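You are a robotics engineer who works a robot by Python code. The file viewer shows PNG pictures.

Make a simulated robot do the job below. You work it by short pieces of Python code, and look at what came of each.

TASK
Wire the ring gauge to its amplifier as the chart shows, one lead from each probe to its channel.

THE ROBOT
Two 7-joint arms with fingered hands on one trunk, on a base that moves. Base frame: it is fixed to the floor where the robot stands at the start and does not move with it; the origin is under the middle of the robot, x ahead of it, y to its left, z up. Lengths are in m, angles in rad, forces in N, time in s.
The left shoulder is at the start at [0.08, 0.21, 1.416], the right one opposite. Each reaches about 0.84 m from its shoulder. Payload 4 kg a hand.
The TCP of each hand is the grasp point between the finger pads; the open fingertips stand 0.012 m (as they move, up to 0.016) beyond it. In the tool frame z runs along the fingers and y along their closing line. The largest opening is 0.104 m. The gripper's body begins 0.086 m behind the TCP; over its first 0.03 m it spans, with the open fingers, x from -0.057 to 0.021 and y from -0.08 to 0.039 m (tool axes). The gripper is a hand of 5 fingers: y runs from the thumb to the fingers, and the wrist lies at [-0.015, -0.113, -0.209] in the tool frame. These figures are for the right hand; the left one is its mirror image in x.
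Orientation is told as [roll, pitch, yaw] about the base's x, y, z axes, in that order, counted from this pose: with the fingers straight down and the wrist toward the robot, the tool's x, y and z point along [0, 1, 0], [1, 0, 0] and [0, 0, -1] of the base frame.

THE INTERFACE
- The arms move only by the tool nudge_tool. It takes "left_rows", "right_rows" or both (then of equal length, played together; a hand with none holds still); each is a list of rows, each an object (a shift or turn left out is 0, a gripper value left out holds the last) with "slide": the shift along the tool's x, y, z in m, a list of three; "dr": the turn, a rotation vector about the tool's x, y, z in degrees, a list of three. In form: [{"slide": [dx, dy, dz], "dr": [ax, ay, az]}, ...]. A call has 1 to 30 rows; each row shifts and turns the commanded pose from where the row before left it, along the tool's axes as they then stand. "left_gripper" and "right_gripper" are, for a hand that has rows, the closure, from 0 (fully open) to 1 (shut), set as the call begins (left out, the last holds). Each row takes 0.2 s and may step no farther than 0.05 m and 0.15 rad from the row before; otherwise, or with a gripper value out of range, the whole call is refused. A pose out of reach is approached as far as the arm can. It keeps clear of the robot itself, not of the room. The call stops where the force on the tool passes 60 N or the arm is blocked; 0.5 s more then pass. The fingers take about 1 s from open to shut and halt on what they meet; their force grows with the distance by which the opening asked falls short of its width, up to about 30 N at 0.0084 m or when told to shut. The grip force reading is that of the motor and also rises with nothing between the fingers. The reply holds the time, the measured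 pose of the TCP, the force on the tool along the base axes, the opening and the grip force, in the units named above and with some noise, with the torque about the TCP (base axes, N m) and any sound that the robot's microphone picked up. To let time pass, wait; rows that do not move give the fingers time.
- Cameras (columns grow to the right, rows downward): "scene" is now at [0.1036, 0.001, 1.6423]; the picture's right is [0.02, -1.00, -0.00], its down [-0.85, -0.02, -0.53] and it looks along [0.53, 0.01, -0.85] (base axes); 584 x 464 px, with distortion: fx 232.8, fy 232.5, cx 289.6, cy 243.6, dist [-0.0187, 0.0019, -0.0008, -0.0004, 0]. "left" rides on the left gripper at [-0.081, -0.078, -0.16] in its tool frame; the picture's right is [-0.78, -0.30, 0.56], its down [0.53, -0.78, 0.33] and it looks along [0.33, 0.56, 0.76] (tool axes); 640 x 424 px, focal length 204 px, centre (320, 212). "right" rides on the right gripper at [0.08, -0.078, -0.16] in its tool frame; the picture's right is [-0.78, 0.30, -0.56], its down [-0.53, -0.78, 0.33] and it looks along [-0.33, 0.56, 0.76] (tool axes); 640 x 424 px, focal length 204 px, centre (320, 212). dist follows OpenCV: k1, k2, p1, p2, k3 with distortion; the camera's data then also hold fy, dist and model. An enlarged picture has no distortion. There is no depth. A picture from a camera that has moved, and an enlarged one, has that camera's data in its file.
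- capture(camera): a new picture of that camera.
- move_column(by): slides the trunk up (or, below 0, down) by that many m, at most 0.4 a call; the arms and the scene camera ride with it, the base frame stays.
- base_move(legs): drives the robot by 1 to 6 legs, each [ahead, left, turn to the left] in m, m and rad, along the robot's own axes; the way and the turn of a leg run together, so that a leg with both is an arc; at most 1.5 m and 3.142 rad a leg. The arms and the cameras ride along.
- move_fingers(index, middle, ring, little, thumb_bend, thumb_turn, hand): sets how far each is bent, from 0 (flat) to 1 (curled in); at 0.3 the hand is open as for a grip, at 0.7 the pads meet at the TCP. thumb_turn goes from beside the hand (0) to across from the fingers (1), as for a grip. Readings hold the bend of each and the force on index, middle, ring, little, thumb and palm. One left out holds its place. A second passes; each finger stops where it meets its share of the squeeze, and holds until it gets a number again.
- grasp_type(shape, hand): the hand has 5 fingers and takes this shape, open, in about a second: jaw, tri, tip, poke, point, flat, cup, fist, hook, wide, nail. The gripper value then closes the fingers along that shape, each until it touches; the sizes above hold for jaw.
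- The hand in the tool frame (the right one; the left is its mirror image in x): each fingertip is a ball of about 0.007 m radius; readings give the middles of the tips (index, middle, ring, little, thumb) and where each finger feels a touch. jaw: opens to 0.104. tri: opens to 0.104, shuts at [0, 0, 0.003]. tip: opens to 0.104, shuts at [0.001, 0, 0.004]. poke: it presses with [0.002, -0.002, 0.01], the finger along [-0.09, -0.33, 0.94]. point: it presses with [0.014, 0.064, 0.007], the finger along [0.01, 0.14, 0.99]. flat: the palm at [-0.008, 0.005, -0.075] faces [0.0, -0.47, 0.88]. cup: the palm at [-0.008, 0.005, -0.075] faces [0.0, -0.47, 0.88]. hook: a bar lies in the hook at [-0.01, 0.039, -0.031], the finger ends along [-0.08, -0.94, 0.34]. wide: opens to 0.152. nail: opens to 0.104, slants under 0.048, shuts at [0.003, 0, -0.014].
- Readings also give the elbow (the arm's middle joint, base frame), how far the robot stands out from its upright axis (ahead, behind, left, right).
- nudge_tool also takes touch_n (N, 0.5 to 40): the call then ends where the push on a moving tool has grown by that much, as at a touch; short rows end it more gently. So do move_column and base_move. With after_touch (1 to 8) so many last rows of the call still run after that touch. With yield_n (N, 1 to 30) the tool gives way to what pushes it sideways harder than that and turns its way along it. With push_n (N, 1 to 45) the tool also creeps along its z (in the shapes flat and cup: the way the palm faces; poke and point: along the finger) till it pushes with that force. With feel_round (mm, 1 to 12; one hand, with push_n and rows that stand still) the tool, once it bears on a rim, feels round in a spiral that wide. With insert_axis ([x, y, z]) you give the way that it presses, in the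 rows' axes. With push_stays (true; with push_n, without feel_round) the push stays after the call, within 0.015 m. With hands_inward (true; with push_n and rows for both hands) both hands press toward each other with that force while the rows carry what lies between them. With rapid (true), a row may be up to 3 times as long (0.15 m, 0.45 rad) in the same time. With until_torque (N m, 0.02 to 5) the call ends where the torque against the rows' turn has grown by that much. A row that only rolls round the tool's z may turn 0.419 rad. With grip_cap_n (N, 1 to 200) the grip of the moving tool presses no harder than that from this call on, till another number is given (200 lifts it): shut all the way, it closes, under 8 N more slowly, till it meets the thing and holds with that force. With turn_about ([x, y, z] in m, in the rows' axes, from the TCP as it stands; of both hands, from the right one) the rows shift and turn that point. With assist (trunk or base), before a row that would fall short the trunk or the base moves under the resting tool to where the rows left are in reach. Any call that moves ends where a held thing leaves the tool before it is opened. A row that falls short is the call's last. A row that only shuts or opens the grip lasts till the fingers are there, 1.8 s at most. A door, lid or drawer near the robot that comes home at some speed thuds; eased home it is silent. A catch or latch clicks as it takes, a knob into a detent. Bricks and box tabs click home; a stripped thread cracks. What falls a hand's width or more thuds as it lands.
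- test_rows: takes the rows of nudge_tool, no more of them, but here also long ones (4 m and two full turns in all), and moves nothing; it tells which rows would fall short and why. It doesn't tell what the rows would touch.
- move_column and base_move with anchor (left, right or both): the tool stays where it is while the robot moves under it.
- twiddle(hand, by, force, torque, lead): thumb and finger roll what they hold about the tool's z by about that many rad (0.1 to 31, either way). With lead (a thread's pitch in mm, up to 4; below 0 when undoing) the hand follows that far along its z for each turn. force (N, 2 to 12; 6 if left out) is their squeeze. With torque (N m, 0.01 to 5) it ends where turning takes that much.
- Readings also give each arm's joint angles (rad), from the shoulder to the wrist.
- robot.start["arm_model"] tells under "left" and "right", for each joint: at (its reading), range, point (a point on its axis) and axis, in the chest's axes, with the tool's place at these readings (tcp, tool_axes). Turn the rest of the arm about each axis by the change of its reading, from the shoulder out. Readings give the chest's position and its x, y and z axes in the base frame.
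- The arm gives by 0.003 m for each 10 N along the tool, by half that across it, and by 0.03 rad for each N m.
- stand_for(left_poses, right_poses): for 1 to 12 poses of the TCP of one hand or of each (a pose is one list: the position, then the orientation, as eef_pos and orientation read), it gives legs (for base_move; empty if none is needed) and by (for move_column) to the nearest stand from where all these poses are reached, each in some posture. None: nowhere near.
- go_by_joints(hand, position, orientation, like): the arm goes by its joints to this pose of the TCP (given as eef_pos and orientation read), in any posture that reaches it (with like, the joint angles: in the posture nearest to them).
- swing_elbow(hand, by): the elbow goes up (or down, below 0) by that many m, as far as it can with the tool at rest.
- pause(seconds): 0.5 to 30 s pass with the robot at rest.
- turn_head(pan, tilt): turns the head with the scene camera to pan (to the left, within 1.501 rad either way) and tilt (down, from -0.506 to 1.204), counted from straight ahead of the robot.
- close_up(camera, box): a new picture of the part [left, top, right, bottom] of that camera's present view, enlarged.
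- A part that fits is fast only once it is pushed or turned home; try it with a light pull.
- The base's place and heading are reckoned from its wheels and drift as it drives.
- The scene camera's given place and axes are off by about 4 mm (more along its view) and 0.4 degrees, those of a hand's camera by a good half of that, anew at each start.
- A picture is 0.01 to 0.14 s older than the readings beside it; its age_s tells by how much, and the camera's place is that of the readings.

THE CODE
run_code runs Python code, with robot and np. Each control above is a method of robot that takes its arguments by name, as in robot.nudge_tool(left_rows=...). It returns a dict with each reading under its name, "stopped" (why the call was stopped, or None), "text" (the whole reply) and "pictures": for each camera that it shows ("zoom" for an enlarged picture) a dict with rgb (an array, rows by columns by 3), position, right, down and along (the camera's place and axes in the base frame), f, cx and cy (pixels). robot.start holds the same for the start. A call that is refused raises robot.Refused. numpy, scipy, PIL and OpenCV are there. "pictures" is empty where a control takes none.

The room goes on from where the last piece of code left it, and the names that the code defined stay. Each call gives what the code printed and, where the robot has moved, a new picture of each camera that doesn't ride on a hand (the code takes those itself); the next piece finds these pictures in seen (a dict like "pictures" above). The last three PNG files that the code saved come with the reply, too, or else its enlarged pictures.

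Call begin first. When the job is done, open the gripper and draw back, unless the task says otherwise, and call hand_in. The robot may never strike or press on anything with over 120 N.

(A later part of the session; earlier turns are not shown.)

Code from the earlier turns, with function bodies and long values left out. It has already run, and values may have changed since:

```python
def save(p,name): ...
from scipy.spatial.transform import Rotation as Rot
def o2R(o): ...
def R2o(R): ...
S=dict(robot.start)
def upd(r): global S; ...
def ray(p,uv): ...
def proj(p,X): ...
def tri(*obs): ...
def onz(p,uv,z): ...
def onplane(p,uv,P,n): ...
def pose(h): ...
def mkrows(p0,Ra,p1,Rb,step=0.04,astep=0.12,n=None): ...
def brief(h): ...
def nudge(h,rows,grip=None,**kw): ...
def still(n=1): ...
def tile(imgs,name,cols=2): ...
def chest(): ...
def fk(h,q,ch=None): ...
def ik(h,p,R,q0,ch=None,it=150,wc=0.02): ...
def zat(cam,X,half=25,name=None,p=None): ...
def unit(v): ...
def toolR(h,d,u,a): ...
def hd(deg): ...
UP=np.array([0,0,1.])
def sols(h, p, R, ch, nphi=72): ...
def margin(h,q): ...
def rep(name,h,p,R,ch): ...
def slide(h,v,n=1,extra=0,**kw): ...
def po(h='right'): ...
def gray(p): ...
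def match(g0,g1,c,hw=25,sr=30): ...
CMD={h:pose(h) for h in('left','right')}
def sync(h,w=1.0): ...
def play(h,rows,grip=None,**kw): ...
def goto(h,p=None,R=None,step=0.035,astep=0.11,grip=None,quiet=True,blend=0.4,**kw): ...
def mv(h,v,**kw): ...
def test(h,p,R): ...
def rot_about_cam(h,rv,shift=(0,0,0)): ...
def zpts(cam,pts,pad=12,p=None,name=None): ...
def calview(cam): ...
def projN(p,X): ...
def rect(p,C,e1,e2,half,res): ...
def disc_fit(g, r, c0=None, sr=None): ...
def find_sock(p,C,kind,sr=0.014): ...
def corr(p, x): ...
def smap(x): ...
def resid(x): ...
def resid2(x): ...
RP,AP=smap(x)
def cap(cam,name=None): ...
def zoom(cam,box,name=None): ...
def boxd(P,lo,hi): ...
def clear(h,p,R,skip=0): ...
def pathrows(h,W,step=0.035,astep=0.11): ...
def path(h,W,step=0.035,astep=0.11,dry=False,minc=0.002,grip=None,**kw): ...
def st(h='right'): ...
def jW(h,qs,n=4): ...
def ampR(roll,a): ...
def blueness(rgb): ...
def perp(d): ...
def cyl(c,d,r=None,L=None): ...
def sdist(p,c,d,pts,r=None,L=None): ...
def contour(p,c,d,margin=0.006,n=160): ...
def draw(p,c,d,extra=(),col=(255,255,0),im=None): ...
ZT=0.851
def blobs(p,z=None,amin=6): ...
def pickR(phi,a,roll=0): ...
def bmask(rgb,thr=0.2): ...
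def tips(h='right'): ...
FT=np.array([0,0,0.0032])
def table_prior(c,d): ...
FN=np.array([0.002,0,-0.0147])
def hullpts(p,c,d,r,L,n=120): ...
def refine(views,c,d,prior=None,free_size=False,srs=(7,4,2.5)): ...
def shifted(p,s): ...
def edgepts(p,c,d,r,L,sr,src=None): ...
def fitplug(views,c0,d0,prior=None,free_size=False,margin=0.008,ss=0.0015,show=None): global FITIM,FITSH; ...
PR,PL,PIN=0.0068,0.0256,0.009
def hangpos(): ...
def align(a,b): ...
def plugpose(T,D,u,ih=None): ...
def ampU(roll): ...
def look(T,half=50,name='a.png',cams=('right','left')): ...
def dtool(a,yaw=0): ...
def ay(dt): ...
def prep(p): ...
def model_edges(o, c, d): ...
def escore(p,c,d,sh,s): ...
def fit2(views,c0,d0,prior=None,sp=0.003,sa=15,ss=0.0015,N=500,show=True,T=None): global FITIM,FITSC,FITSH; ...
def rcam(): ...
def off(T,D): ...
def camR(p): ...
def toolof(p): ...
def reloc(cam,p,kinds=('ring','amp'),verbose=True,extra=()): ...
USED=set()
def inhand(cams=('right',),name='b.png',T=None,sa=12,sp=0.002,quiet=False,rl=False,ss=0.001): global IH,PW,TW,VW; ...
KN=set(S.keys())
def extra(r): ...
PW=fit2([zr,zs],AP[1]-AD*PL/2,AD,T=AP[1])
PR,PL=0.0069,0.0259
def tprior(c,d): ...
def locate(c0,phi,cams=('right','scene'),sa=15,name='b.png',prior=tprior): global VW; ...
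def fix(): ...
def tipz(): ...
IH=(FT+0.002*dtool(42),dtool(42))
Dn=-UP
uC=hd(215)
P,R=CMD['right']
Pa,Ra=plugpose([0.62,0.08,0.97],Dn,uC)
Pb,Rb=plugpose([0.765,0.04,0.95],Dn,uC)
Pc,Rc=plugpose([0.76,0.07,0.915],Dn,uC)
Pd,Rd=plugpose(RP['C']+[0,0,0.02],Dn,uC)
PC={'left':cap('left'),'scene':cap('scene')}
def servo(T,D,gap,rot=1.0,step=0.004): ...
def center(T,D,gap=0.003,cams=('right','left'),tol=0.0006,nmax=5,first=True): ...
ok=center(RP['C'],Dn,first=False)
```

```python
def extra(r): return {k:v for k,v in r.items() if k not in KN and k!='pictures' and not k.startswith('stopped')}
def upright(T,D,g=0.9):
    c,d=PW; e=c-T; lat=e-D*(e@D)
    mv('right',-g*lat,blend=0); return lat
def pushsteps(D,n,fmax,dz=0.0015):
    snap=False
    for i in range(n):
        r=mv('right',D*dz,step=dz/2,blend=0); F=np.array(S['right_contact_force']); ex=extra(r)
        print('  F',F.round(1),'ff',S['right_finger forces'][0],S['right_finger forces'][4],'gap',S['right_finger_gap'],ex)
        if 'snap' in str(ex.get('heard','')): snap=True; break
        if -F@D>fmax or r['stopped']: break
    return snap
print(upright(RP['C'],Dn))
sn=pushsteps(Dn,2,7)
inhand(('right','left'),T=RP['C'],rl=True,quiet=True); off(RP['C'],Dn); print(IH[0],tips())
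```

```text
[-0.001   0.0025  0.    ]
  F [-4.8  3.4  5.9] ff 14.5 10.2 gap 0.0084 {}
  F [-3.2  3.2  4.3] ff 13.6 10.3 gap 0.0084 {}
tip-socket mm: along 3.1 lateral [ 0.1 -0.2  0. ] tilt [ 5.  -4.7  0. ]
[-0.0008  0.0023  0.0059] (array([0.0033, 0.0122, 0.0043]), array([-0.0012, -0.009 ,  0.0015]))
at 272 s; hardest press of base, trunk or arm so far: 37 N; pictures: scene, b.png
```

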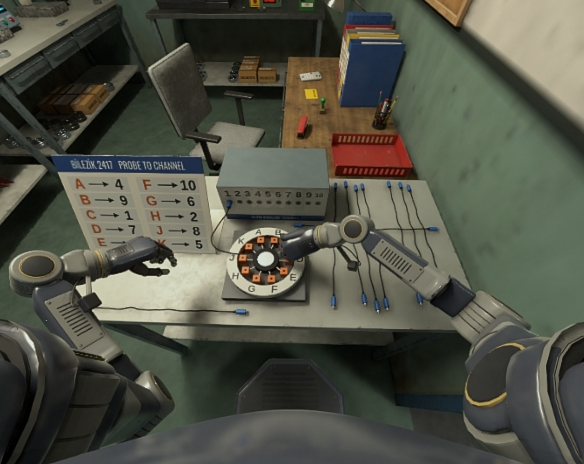

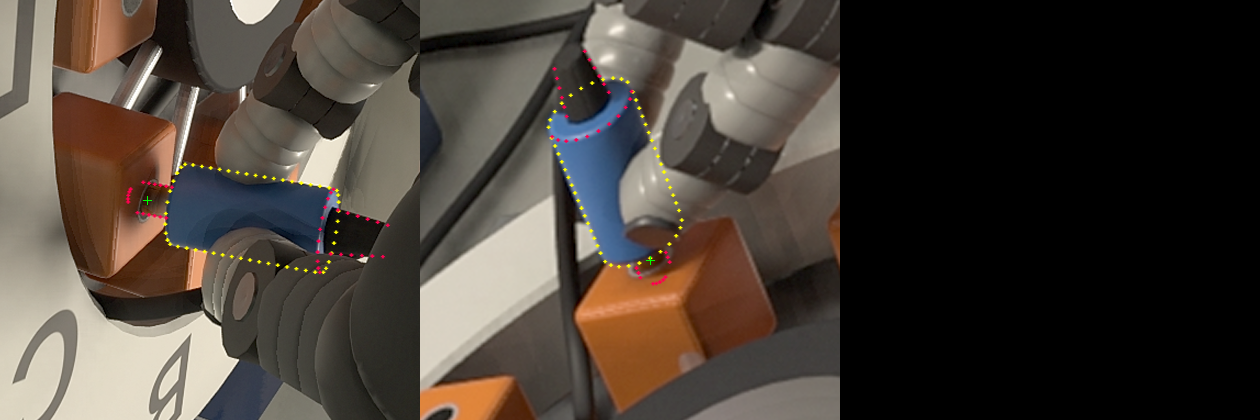

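```python
def turn_plug(D,about,g=1.0):
    c,d=PW; P,R=TW; Q=Rot.from_rotvec(g*Rot.from_matrix(align(d,D)).as_rotvec()).as_matrix(); CMD['right']=(P,R)
    goto('right',about+Q@(P-about),Q@R,step=0.002,astep=0.03,blend=0); play('right',still(1))
turn_plug(Dn,PW[0]); print(S['right_contact_force'],S['right_finger forces'])
inhand(('right','left'),T=RP['C'],rl=True); off(RP['C'],Dn);
```

```text
[-2.5, 1.2, 5.7] [13.3, 0.1, 0.0, 0.0, 10.0, 0.0]
right reloc ['D', 'E', 'F', 3, 4, 5, 6, 7, 8] [ 0.3 -0.3 -0.4 -0.4 -0.3  0.1] maxres 0.2
left reloc ['A', 'B', 'D', 'E', 'F', 'G', 'H', 'J', 'K', 2, 3, 4, 5, 6, 7, 8, 9, 10] [ 0.6  0.6  0.4 -0.5  0.8  0. ] maxres 0.2
in tool [-1.2  2.4  5.6] a,yaw [40.3 -7.7] [(59.7, 0.0), (59.6, 0.0), (59.6, 0.0)] shift [[0.1, -0.6]] mid [1.7 1.7 3. ] tool-reading [ 0.4  0.3 -0.1]
tip-socket mm: along 3.3 lateral [-0.2 -0.6  0. ] tilt [ 0.7 -5.6  0. ]
at 274 s; hardest press of base, trunk or arm so far: 37 N; pictures: scene, b.png
```

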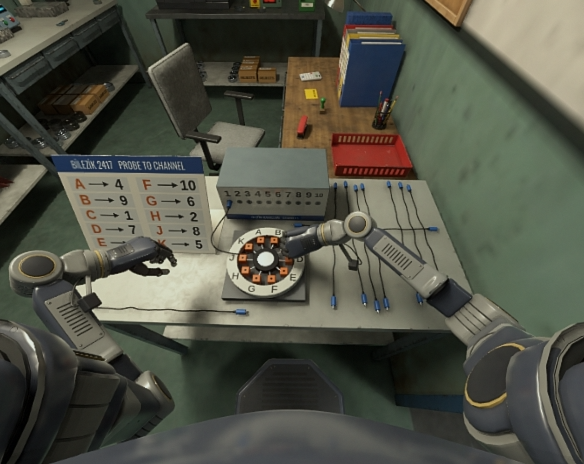

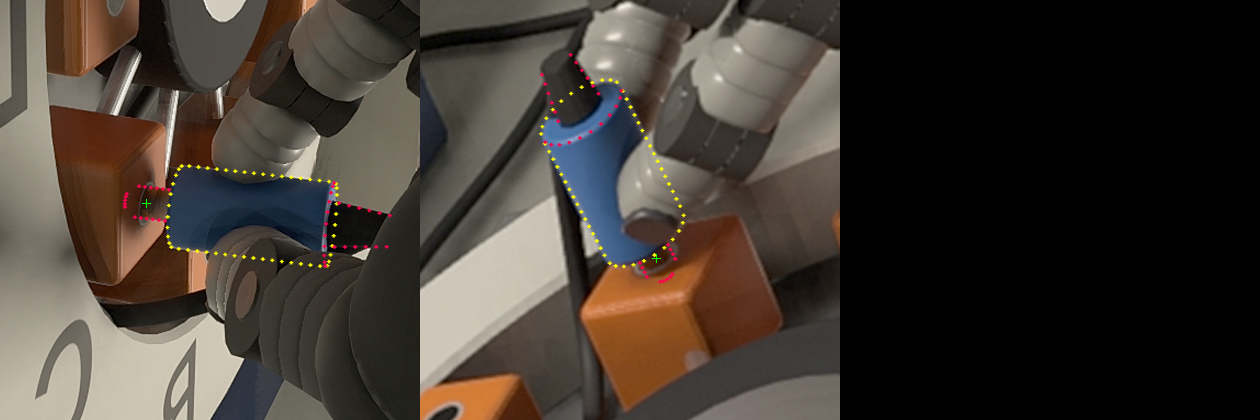

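```python
mv('right',[0,-0.001,0],blend=0,grip_cap_n=20)
sn=pushsteps(Dn,6,14); print(sn,tips())
inhand(('right','left'),T=RP['C'],rl=True,quiet=True); off(RP['C'],Dn); print(IH[0],ay(IH[1]))
```

```text
F [-3.3 -0.1  3.7] ff 17.6 14.8 gap 0.0069 {}
  F [-7.  -2.9  1.6] ff 10.0 6.6 gap 0.0055 {}
  F [-5.6 -1.1  3.4] ff 5.9 3.2 gap 0.0082 {}
  F [-5.9 -1.8  4.3] ff 5.9 3.9 gap 0.0083 {}
  F [-4.7 -1.2  5.3] ff 5.3 4.2 gap 0.0086 {}
  F [-5.6 -2.3  6.5] ff 5.9 4.5 gap 0.0086 {}
False (array([0.0016, 0.0094, 0.0032]), array([-0.0007, -0.0044,  0.0015]))
tip-socket mm: along 4.3 lateral [-0.9 -1.4  0. ] tilt [-11.9  -5.4   0. ]
[-0.0096  0.0011  0.0062] [30.2  0.2]
at 278 s; hardest press of base, trunk or arm so far: 37 N; pictures: scene, b.png
```

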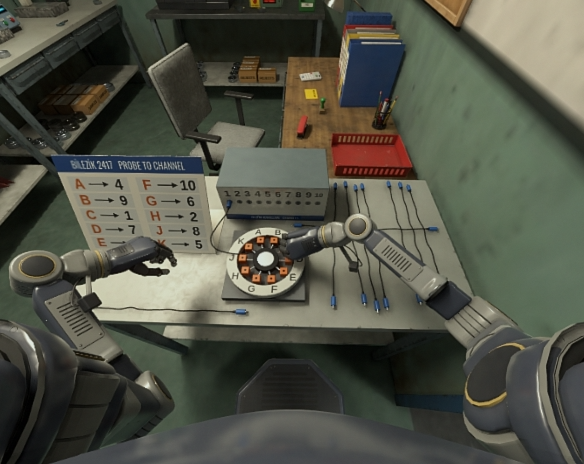

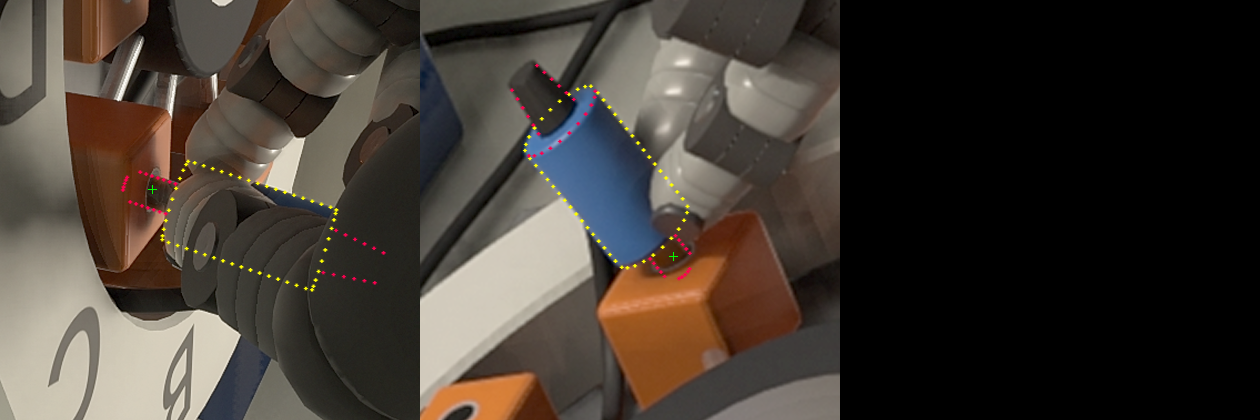

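```python
r=play('right',still(2),grip=0.76); print(S['right_contact_force'],extra(r))
mv('right',uC*0.012+[0,0,0.008],step=0.004); st()
def standing(T,D,cams=('right','left'),depth=0.004,name='b.png',sa=10):
    global PW,VW,TW
    c0=T+D*(depth-PIN-PL/2); VW=[]
    for cam in cams:
        p=rcam() if cam=='right' else PC[cam]
        z=zat(cam,c0,39 if cam=='scene' else 38,None,p); VW.append(corr(z,reloc(cam,p,verbose=False)[0]))
    if cams[0]=='right': TW=toolof(VW[0])
    def pri(c,d):
        e=c+d*(PL/2+PIN)-T; return (e-D*(e@D)[:,None])/0.0015
    PW=fit2(VW,c0,D,pri,sp=0.0025,sa=sa,T=T,N=400,ss=0.0007); print(FITSC)
    if name: tile(FITIM,name,3)
    return off(T,D)
standing(RP['C'],Dn);
```

```text
[-0.1, -0.3, -0.2] {}
right p=[0.6646 0.2029 0.9156] o=[-0.819 -0.044  2.192] F=[0.2, -0.1, -0.5] M=[0.01, 0.01, 0.03] gap=0.027 gf=0.1 ff=[0.1, 0.0, 0.1, 0.0, 0.0, 0.0] t=282.3 
   q [0.833, 0.703, -1.513, 1.485, 1.588, -0.916, -2.157] elbow [0.3823, -0.1672, 1.0561]
[(86.3, 0.0), (86.3, 0.2), (86.2, 0.0)]
tip-socket mm: along 2.9 lateral [-0. -0.  0.] tilt [-6.5 -2.7  0. ]
at 282 s; hardest press of base, trunk or arm so far: 37 N; pictures: scene, b.png
```

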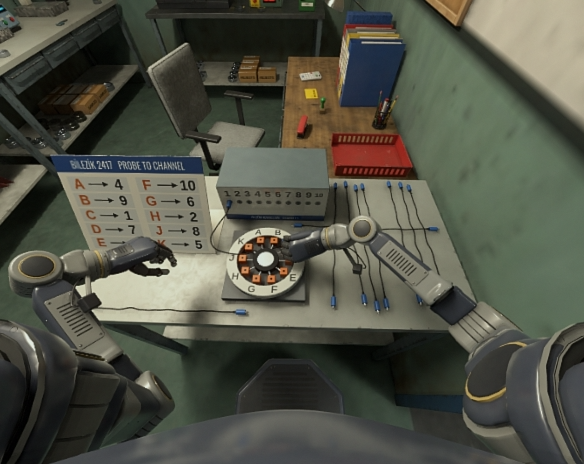

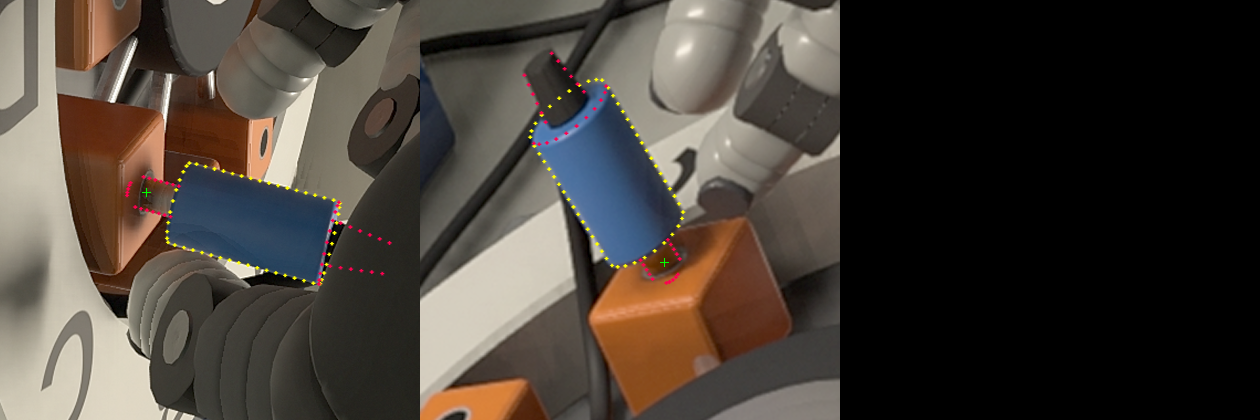

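```python
def regrip(T,D,u,a=42,deep=0.0008,up=0.003,capn=10,ft=None):
    global IH
    ft=np.array([0.0003,0.0003,0.0032]) if ft is None else ft
    c,d=PW; R=toolR('right',D,u,a); un=unit(u-D*(u@D)); g=c-up*d-deep*un
    CMD['right']=TW; goto('right',g-R@ft,R,step=0.004,astep=0.04,blend=0); play('right',still(1))
    for it in range(3):
        z=zoom('right',[250,190,376,274]); z=corr(z,reloc('right',rcam(),verbose=False)[0]) if it==0 else corr(z,np.zeros(6))
        if it==0: P0,R0_=toolof(z); Pz,_=toolof(zoom('right',[250,190,376,274])); bias=P0-Pz; Pn=P0
        else: Pn=toolof(z)[0]+bias
        e=(g-R@ft)-Pn; print('  err',(e*1000).round(1))
        if np.linalg.norm(e)<0.0008: break
        mv('right',e*0.8,blend=0); play('right',still(1))
    r=play('right',still(3),grip=1.0,grip_cap_n=capn); print('shut',S['right_contact_force'],S['right_finger forces'],(np.array(tips())*1000).round(1).tolist(),r.get('right_touch'))
    IH=(ft+R.T@(c-g),R.T@d)
regrip(RP['C'],Dn,uC)
inhand(('right','left'),T=RP['C'],rl=True); off(RP['C'],Dn);
```

```text
err [-0.6 -0.2  0.2]
shut [-2.0, 2.4, 1.0] [10.9, 0.1, 0.0, 0.0, 8.5, 0.0] [[1.1, 10.8, 4.4], [0.1, -11.8, 3.0]] [[0.0014, 0.0064, 0.0036], None, None, None, [-0.0002, -0.0075, 0.0033]]
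right reloc ['D', 'E', 'F', 4, 5, 6, 7, 8] [-0.7 -0.3 -1.1 -0.5  1.4 -0.4] maxres 0.2
left reloc ['A', 'B', 'D', 'E', 'F', 'G', 'H', 'J', 'K', 2, 3, 4, 5, 6, 7, 8, 9, 10] [ 0.5  0.8 -0.   1.2  0.8 -0. ] maxres 0.2
in tool [3.7 0.4 4. ] a,yaw [36.4  3.4] [(63.9, 0.0), (63.9, 0.0), (63.9, 0.0)] shift [[-0.3, 0.4]] mid [ 0.6 -0.5  3.7] tool-reading [-1.6  0.6  0.3]
tip-socket mm: along 3.1 lateral [0.2 0.1 0. ] tilt [-6.8 -0.4  0. ]
at 287 s; hardest press of base, trunk or arm so far: 37 N; pictures: scene, b.png
```

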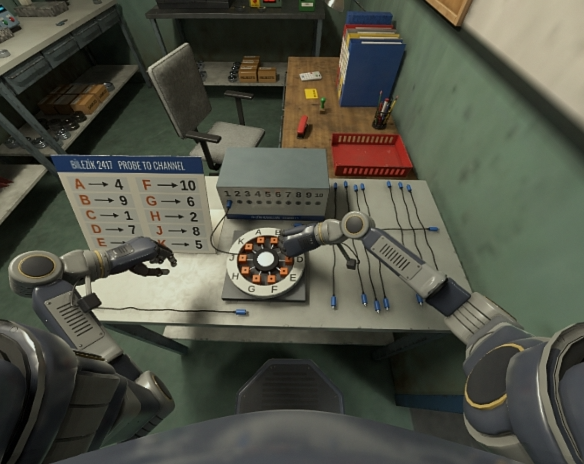

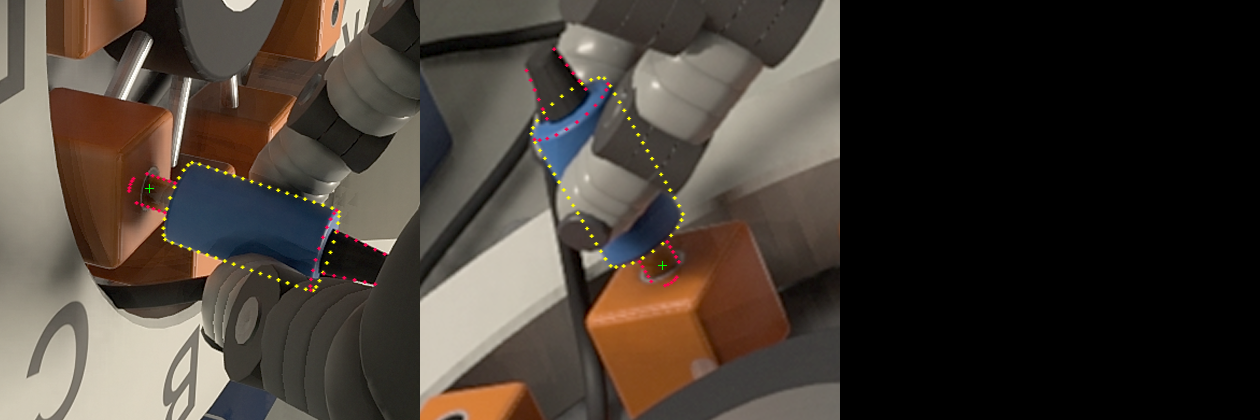

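```python
mv('right',[-0.003,0.0005,0],blend=0,grip=1.0,grip_cap_n=18); play('right',still(2)); print(S['right_contact_force'],S['right_finger forces'],(np.array(tips())*1000).round(1).tolist())
sn=pushsteps(Dn,3,12); print(sn,(np.array(tips())*1000).round(1).tolist())
inhand(('right','left'),T=RP['C'],rl=True,quiet=True); off(RP['C'],Dn); print(IH[0],ay(IH[1]))
```

```text
[0.7, 1.2, 0.9] [18.4, 0.1, 0.1, 0.0, 17.6, 0.0] [[1.1, 10.8, 4.4], [0.1, -11.8, 3.0]]
  F [0.8 1.  1. ] ff 18.4 17.6 gap 0.0063 {}
  F [1.4 1.1 2.8] ff 18.9 17.7 gap 0.0063 {}
  F [-0.6  1.7  6.4] ff 19.5 17.8 gap 0.0063 {}
False [[1.1, 10.8, 4.4], [-1.2, -10.9, 3.0]]
tip-socket mm: along 4.0 lateral [0.3 0.3 0. ] tilt [-1.1 -3.5  0. ]
[0.0022 0.0002 0.0036] [39.1 -2.3]
at 290 s; hardest press of base, trunk or arm so far: 37 N; pictures: scene, b.png
```

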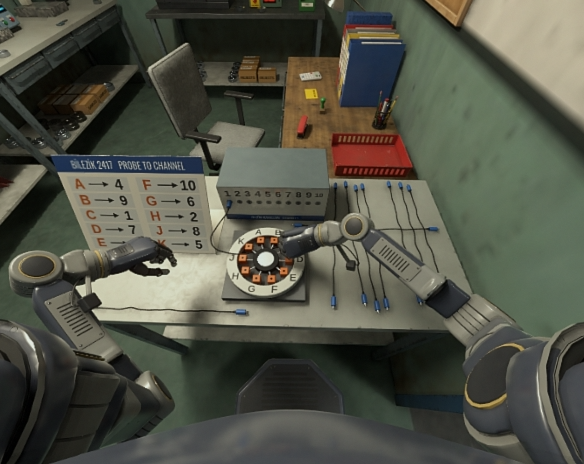

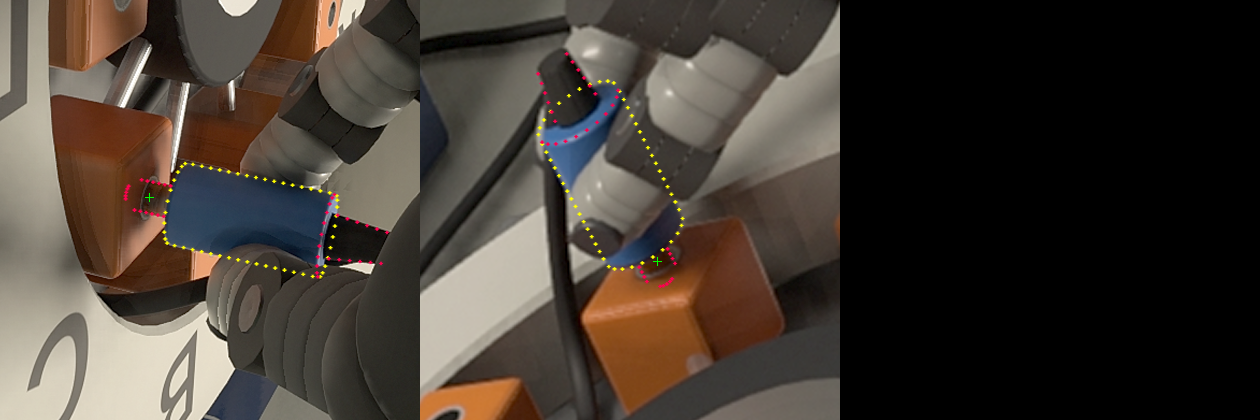

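```python
sn=pushsteps(Dn,6,15); print(sn,(np.array(tips())*1000).round(1).tolist())
inhand(('right','left'),T=RP['C'],rl=True,quiet=True); off(RP['C'],Dn); print(IH[0],ay(IH[1]))
```

```text
F [-0.9  1.6  7.8] ff 19.6 17.9 gap 0.0063 {}
  F [-1.5  2.2  9.8] ff 20.1 17.7 gap 0.0063 {}
  F [-0.7  2.3 11.1] ff 19.7 18.1 gap 0.0062 {}
  F [-0.8  3.  13.9] ff 19.4 18.3 gap 0.0062 {}
  F [-1.   2.9 15.1] ff 19.3 18.6 gap 0.0062 {}
False [[1.1, 10.8, 4.4], [-4.3, -11.5, 2.3]]
tip-socket mm: along 5.4 lateral [0.8 0.9 0. ] tilt [ 2.9 -5.6  0. ]
[-0.0002  0.0007  0.0032] [40.8 -6.7]
at 293 s; hardest press of base, trunk or arm so far: 37 N; pictures: scene, b.png
```

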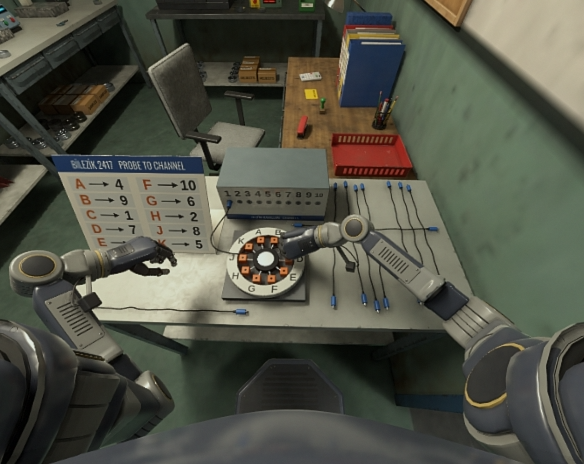

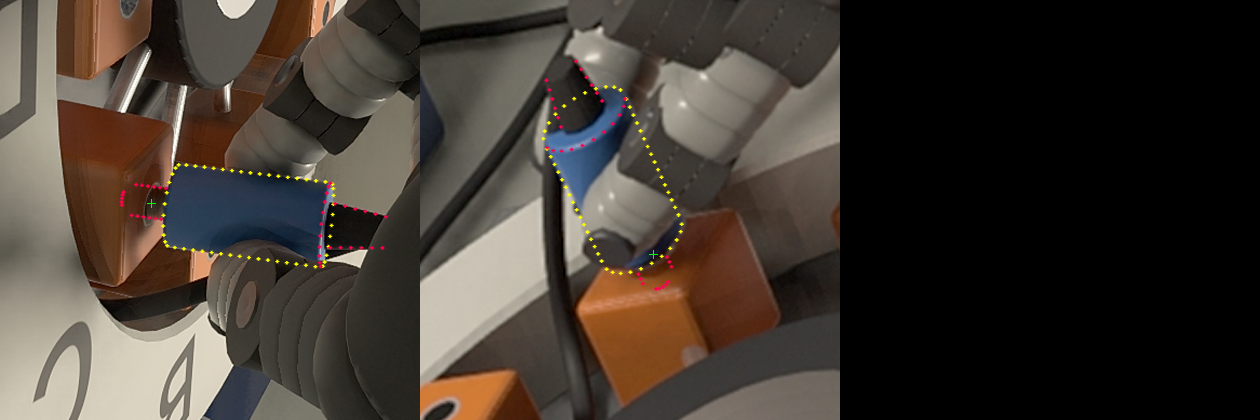

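```python
def turn_plug(D,about,g=1.0):
    c,d=PW; P,R=TW; Q=Rot.from_rotvec(g*Rot.from_matrix(align(d,D)).as_rotvec()).as_matrix(); CMD['right']=(P,R)
    r=goto('right',about+Q@(P-about),Q@R,step=0.002,astep=0.03,blend=0); e=extra(r); r=play('right',still(1)); e.update(extra(r)); print('  turn',S['right_contact_force'],e)
    return 'snap' in str(e)
sn=turn_plug(Dn,PW[0]+PW[1]*0.010,1.2)
if not sn: sn=pushsteps(Dn,2,18)
inhand(('right','left'),T=RP['C'],rl=True,quiet=True); off(RP['C'],Dn); print(IH[0],ay(IH[1]))
```

```text
turn [-1.2, 1.5, 8.1] {'heard': 'snap'}
tip-socket mm: along 8.0 lateral [0.6 0.7 0. ] tilt [ 1.8 -2.4  0. ]
[0.     0.0006 0.003 ] [ 41.3 -10.5]
at 294 s; hardest press of base, trunk or arm so far: 37 N; pictures: scene, b.png
```

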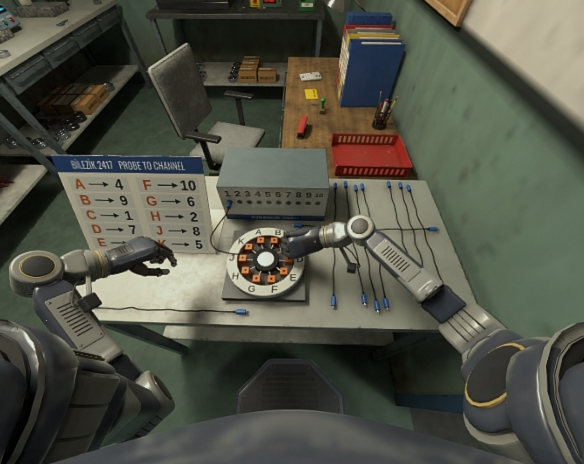

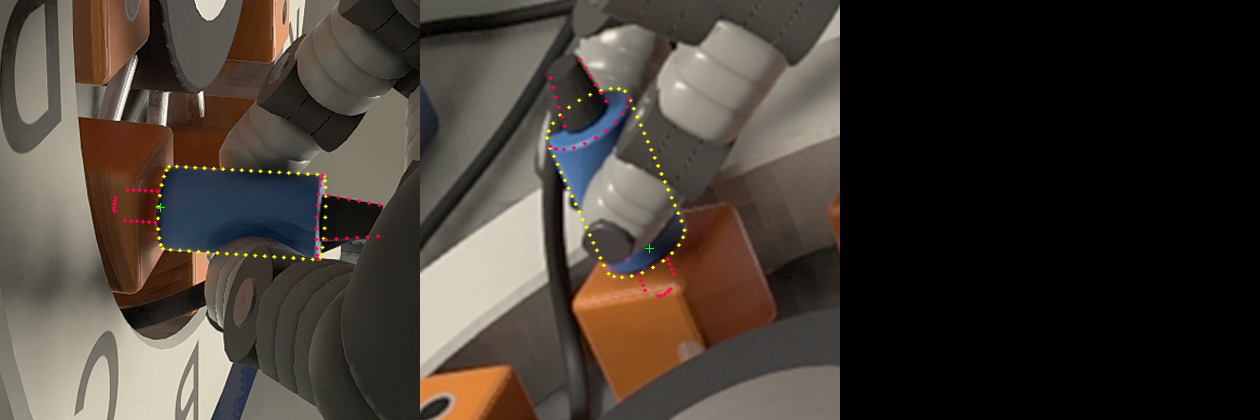

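```python
def finish(D,gopen=0.78,more=11):
    for i in range(3):
        if -np.array(S['right_contact_force'])@D>more: break
        r=mv('right',D*0.0012,step=0.0006,blend=0)
    log=[round(float(np.array(S['right_contact_force'])@D),1)]
    for i in range(12):
        r=mv('right',-D*0.0015,step=0.00075,blend=0); F=np.array(S['right_contact_force'])@D; log.append(round(float(F),1))
        if extra(r): log.append(extra(r))
        if F>1.8: break
    mv('right',D*0.001,blend=0)
    r=play('right',still(2),grip=gopen); print('pull',log,'open F',S['right_contact_force'],extra(r)); fix()
finish(Dn)
P,R=CMD['right']
path('right',[(P-R[:,2]*0.03,R)],step=0.008,minc=-0.02)
standing(RP['C'],Dn,depth=0.009); USED.add('C')
path('right',[(P-R[:,2]*0.06+[0,0,0.05],R),([0.60,0.0,1.03],[0,0,0.9])],step=0.025); st()
zoom('scene',[205,175,400,325],'a.png');
```

```text
OFF by [ 0.0014 -0.0017 -0.0077]
pull [-11.7, -8.8, -6.5, -4.9, -0.6, 0.0, 0.3, -0.5, 1.3, 2.4] open F [-0.3, 0.1, -0.1] {}
[(82.8, 0.0), (82.8, 0.0), (82.7, 0.0)]
tip-socket mm: along 7.3 lateral [0.2 0.6 0. ] tilt [-1.8  3.3  0. ]
right p=[0.5983 0.0003 1.0297] o=[-0.001  0.003  0.898] F=[0.6, 0.2, -0.3] M=[-0.02, 0.01, -0.01] gap=0.0258 gf=0.0 ff=[0.0, 0.0, 0.1, 0.1, 0.0, 0.0] t=307.5 
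   q [1.314, 1.044, -1.426, 2.002, 1.33, -1.286, -0.323] elbow [0.315, -0.2626, 1.1339]
at 308 s; hardest press of base, trunk or arm so far: 37 N; pictures: scene, b.png, a.png
```

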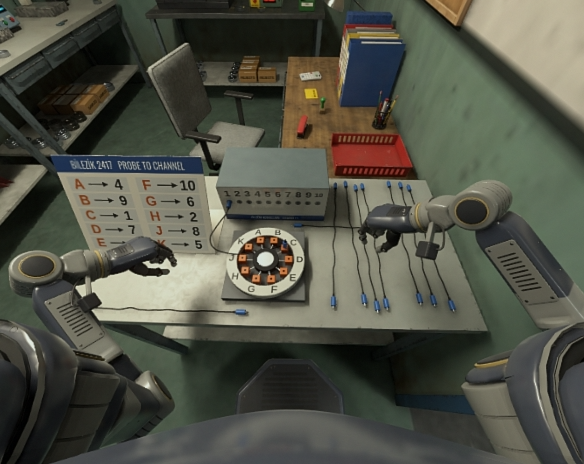

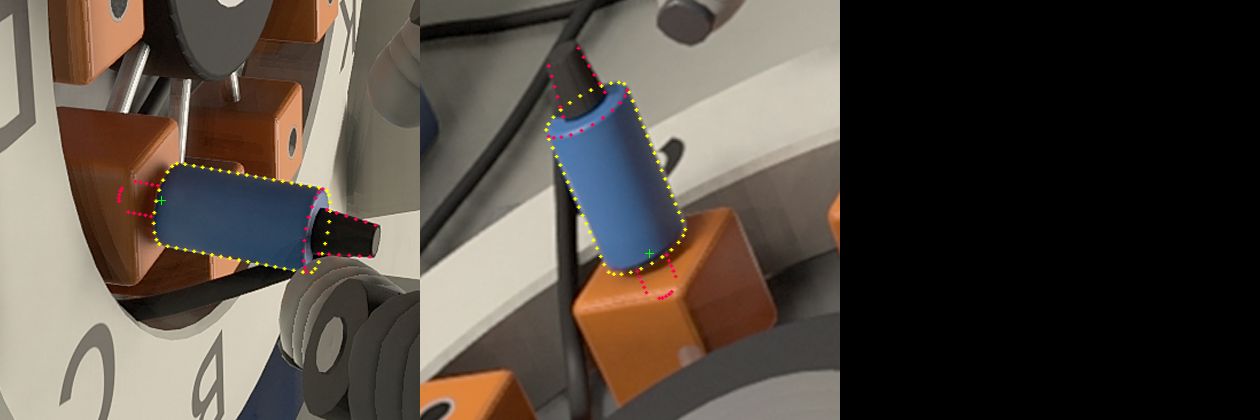

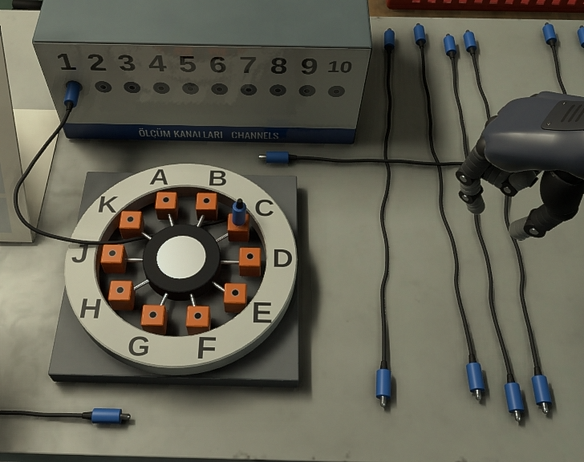

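```python
Rr=toolR('right',Dn,uC,42); Ph=RP['C']+[0,0,0.016]-Rr@FT-Rr[:,2]*0.03
path('right',[(Ph+uC*0.03+[0,0,0.05],Rr),(Ph,Rr)],step=0.025); play('right',still(1))
standing(RP['C'],Dn,depth=0.008)
regrip(RP['C'],Dn,uC,capn=18)
inhand(('right','left'),T=RP['C'],rl=True,quiet=True); off(RP['C'],Dn); im=list(FITIM)
sn=pushsteps(Dn,8,12)
inhand(('right','left'),T=RP['C'],rl=True,quiet=True); off(RP['C'],Dn); tile(im+FITIM,'b.png',2)
```

```text
[(77.3, 0.0), (77.3, 0.0), (77.3, 0.0)]
tip-socket mm: along 7.4 lateral [0.2 0.5 0. ] tilt [-1.8  3.2  0. ]
  err [-0.5  1.  -2.3]
  err [-1.6  0.3 -2.6]
  err [-0.8 -0.5  0.6]
shut [-0.9, -0.2, 0.2] [16.9, 0.0, 0.0, 0.0, 16.7, 0.1] [[0.3, 12.6, 4.2], [-0.1, -11.5, 2.6]] [[0.001, 0.0082, 0.0039], None, None, None, [-0.0003, -0.0061, 0.0032]]
tip-socket mm: along 7.3 lateral [0.4 0.6 0. ] tilt [-0.2  2.3  0. ]
  F [1.2 0.2 0.9] ff 17.1 16.6 gap 0.0096 {}
  F [0.3 1.8 3.1] ff 17.7 17.0 gap 0.0096 {}
  F [0.2 0.2 4.9] ff 17.7 17.4 gap 0.0096 {}
  F [-1.   1.4  6.4] ff 18.1 17.5 gap 0.0096 {}
  F [-0.3  0.7  8.3] ff 18.2 17.6 gap 0.0096 {}
  F [-1.5  0.8 10.3] ff 18.0 18.0 gap 0.0096 {}
OFF by [-0.0002 -0.0001  0.0086]
  F [-1.1  0.3 13.2] ff 18.0 18.1 gap 0.0096 {}
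tip-socket mm: along 8.8 lateral [ 0.9 -0.1  0. ] tilt [ 4.9 -3.8  0. ]
at 323 s; hardest press of base, trunk or arm so far: 37 N; pictures: scene, b.png
```

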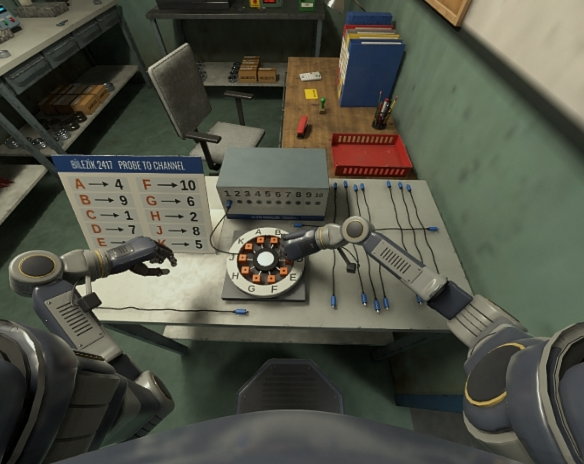

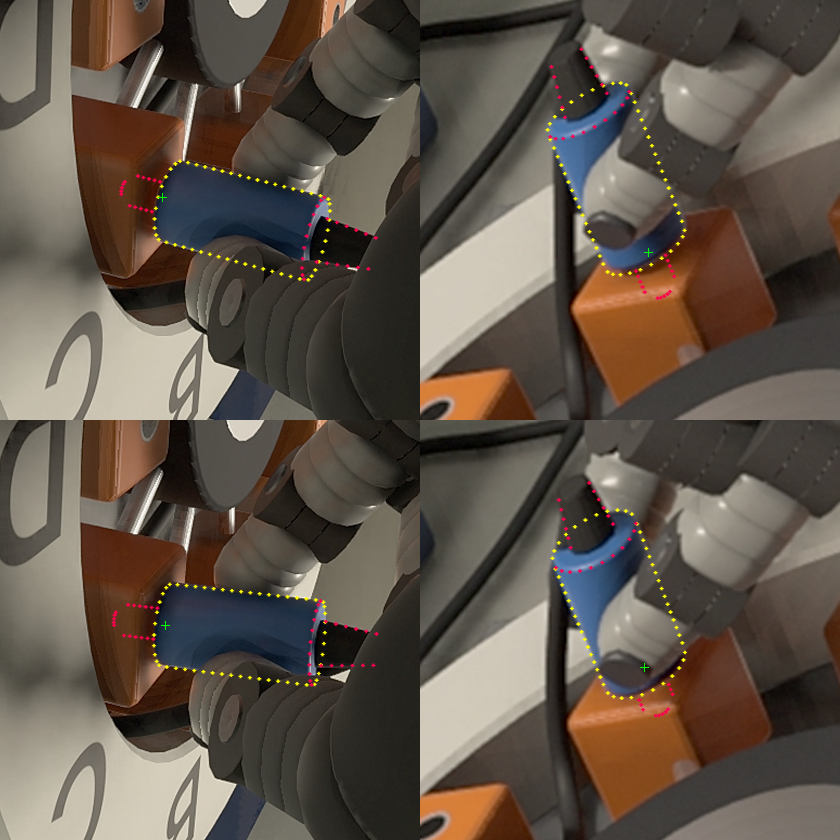

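```python
def play(h,rows,grip=None,**kw):
    r=nudge(h,rows,grip,**kw)
    p,R=CMD[h]; p=p.copy()
    for row in rows:
        p=p+R@np.array(row.get('slide',[0,0,0]),float); R=R@Rot.from_rotvec(np.radians(row.get('dr',[0,0,0]))).as_matrix()
    CMD[h]=(p,R)
    pm,Rm=pose(h)
    if r['stopped'] or 'push_n' in kw or 'yield_n' in kw: sync(h)
    elif np.linalg.norm(pm-p)>0.008+0.0007*np.linalg.norm(S[h+'_contact_force']): print('OFF by',(pm-p).round(4)); sync(h)
    return r
def ease(D,gopen=0.78,f=3.5):
    log=[]
    for i in range(10):
        F=-np.array(S['right_contact_force'])@D; log.append(round(float(F),1))
        if F<f: break
        r=mv('right',-D*0.0015,step=0.00075,blend=0)
    r=play('right',still(2),grip=gopen); print('ease',log,'open F',S['right_contact_force'],extra(r)); fix()
ease(Dn)
P,R=CMD['right']
path('right',[(P-R[:,2]*0.03,R)],step=0.008,minc=-0.02)
standing(RP['C'],Dn,depth=0.009);
```

```text
ease [13.2, 9.4, 8.7, 5.8, 3.3] open F [0.0, -0.3, -0.3] {}
[(81.4, 0.0), (81.4, 0.0), (81.3, 0.0)]
tip-socket mm: along 8.9 lateral [0.5 0.1 0. ] tilt [ 4.  -0.5  0. ]
at 328 s; hardest press of base, trunk or arm so far: 37 N; pictures: scene, b.png
```

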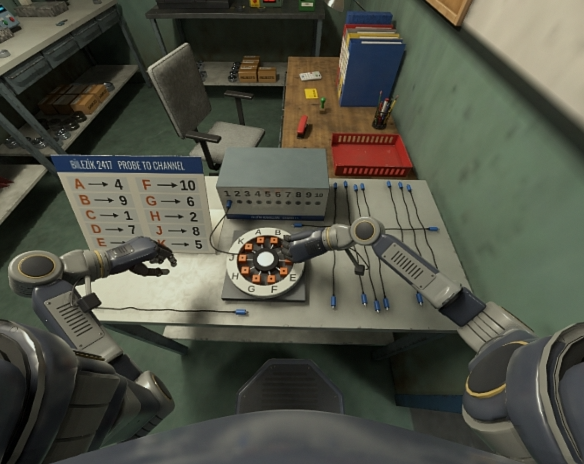

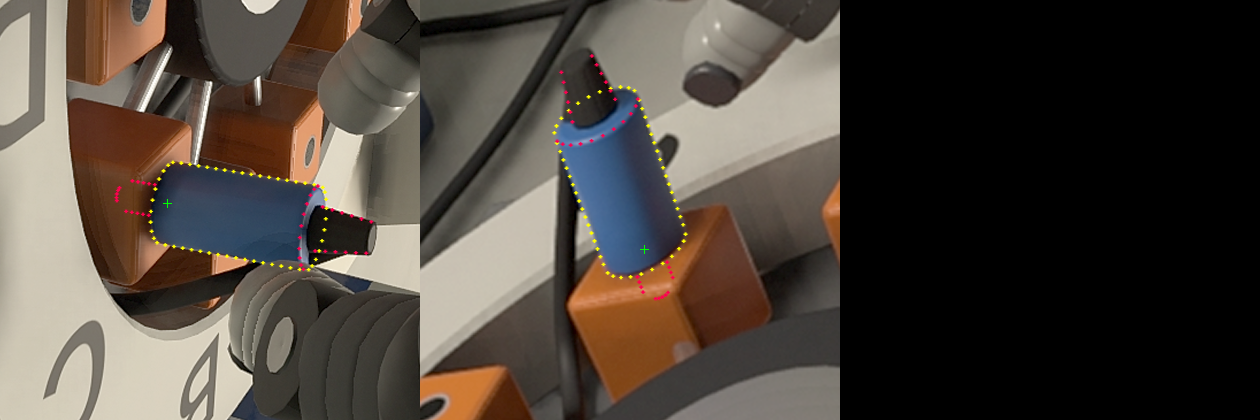

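```python
P,R=CMD['right']
path('right',[(P-R[:,2]*0.03+[0,0,0.05],R),([0.58,0.0,1.0],[0,0,1.2])],step=0.03)
def hover(c0,phi,a,h=0.045,side=0.02,back=0.02,via=None):
    R=pickR(phi,a); ft=FT if S['right_shape']=='tip' else FN
    path('right',(via or [])+[(np.array(c0)+[0,0,h]+side*hd(phi+90)-back*hd(phi)-R@ft,R)],step=0.03); play('right',still(1))
c0=np.array([0.5101,-0.0764,0.858]); hover(c0,180,30)
c,phi=locate(c0,180)
def shove(c,phi,v,a=30,h=0.0062,grip=0.8):
    Rp=pickR(phi,a); tgt=c-Rp@FT; v=np.array(v,float)
    fix(); goto('right',tgt+[0,0,0.025],Rp,grip=grip,blend=0); fix()
    r=goto('right',tgt+[0,0,h],Rp,step=0.004,blend=0,touch_n=4); print(S['right_contact_force'])
    mv('right',v+unit(v)*0.006,step=0.003,blend=0); mv('right',-unit(v)*0.004,blend=0); mv('right',[0,0,0.035],step=0.012)
shove(c,phi,[0,-0.036,0])
zoom('scene',[310,255,430,345],'a.png');
```

```text
plug [ 0.5099 -0.0775  0.8572] phi 178.8 dz 0.016 [(93.2, 0.0), (93.2, 0.0), (93.2, 0.1)] [[0.6, -0.5]]
[-0.4, 0.0, 0.3]
at 341 s; hardest press of base, trunk or arm so far: 37 N; pictures: scene, b.png, a.png
```

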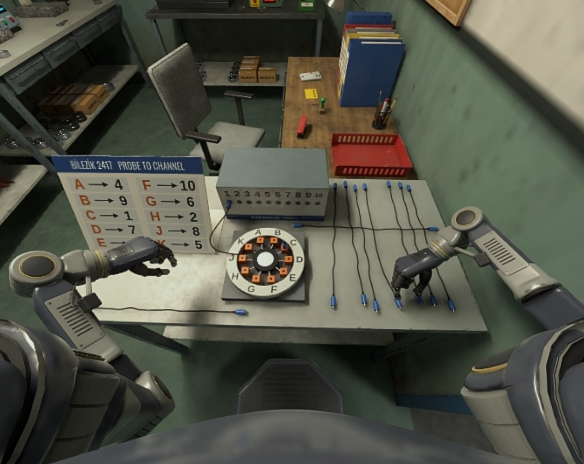

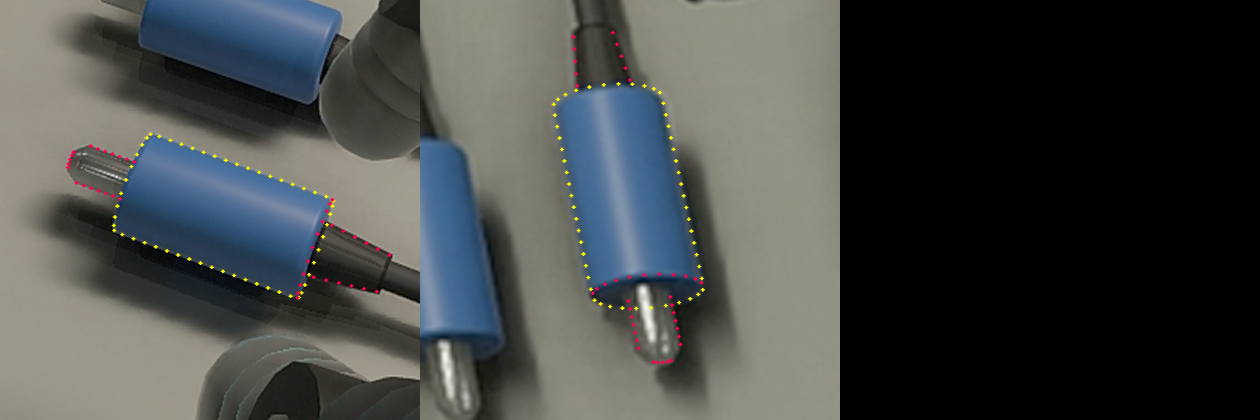

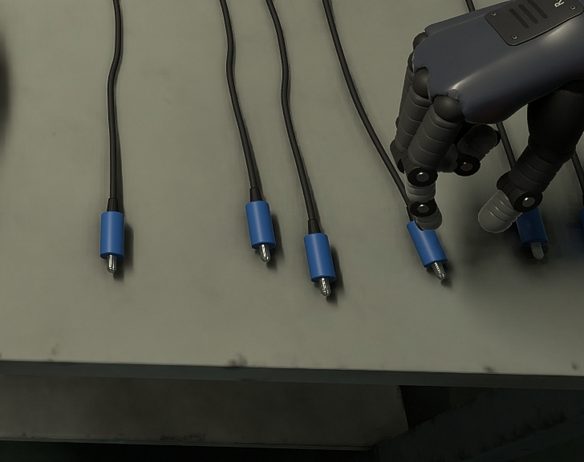

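```python
def shape(s,g):
    upd(robot.grasp_type(shape=s,hand='right')); play('right',still(1),grip=g)
def pick(c,phi,a,press=3.0,cap0=5,cap1=15,back=0.0015,lift=0.024,cams=('right','scene')):
    global IH
    ft=FT if S['right_shape']=='tip' else FN
    Rp=pickR(phi,a); dd=hd(phi); c=np.array([c[0],c[1],ZT+0.0065]); tgt=c-back*dd-Rp@ft
    fix(); goto('right',tgt+[0,0,0.016],Rp,step=0.015,blend=0); play('right',still(1)); fix()
    e=tgt+[0,0,0.016]-CMD['right'][0]; mv('right',e*[0.8,0.8,0]+[0,0,e[2]-0.008],step=0.004,blend=0)
    r=mv('right',[0,0,-0.014],step=0.0015,touch_n=2.5,blend=0); 
    for i in range(3):
        if S['right_contact_force'][2]>press: break
        r=mv('right',[0,0,-0.001],blend=0)
    print('down',S['right_contact_force'],S['right_finger forces'],tipz()[0])
    r=play('right',still(3),grip=1.0,grip_cap_n=cap0); print('shut',S['right_contact_force'],S['right_finger forces'],S['right_finger_gap'])
    r=mv('right',[0,0,lift],step=0.006,blend=0)
    if r['stopped'] or S['right_finger_gap']<0.004: print('LOST'); return False
    r=play('right',still(3),grip=1.0,grip_cap_n=cap1); print('held',S['right_finger forces'],S['right_finger_gap'])
    IH=(ft+back*dtool(a),dtool(a)); inhand(cams); CMD['right']=TW; return True
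mv('right',[0.01,0.02,0.015]); shape('nail',0.76)
c,phi=locate([0.512,-0.114,0.858],195,name='a.png')
pick(c,phi,26)
```

```text
plug [ 0.5125 -0.1125  0.8576] phi 190.3 dz 0.004 [(79.0, 0.0), (78.9, 0.2), (78.9, 0.1)] [[-0.4, -1.2]]
STOPPED: stopped in row 7 (right hand): the force on the tool changed by as much as was asked; the commanded pose now lies on the row's line, as far along as the tool got
down [1.1, 1.1, 3.9] [0.7, 0.1, 0.0, 0.1, 3.2, 0.1] [5.5, 6.3]
shut [-0.8, -0.3, 3.3] [2.4, 0.9, 0.0, 0.1, 2.1, 0.0] 0.0127
held [5.7, 0.0, 0.0, 0.0, 5.5, 0.0] 0.0089
in tool [  4.5  -1.9 -13.6] a,yaw [24.3 -3.8] [(65.3, 0.0), (65.2, 0.0), (65.1, 0.0)] shift [[-0.8, -1.6]] mid [  3.8  -2.  -14.9] tool-reading [-0.6 -0.2 -2.8]
at 354 s; hardest press of base, trunk or arm so far: 37 N; pictures: scene, a.png, b.png
```

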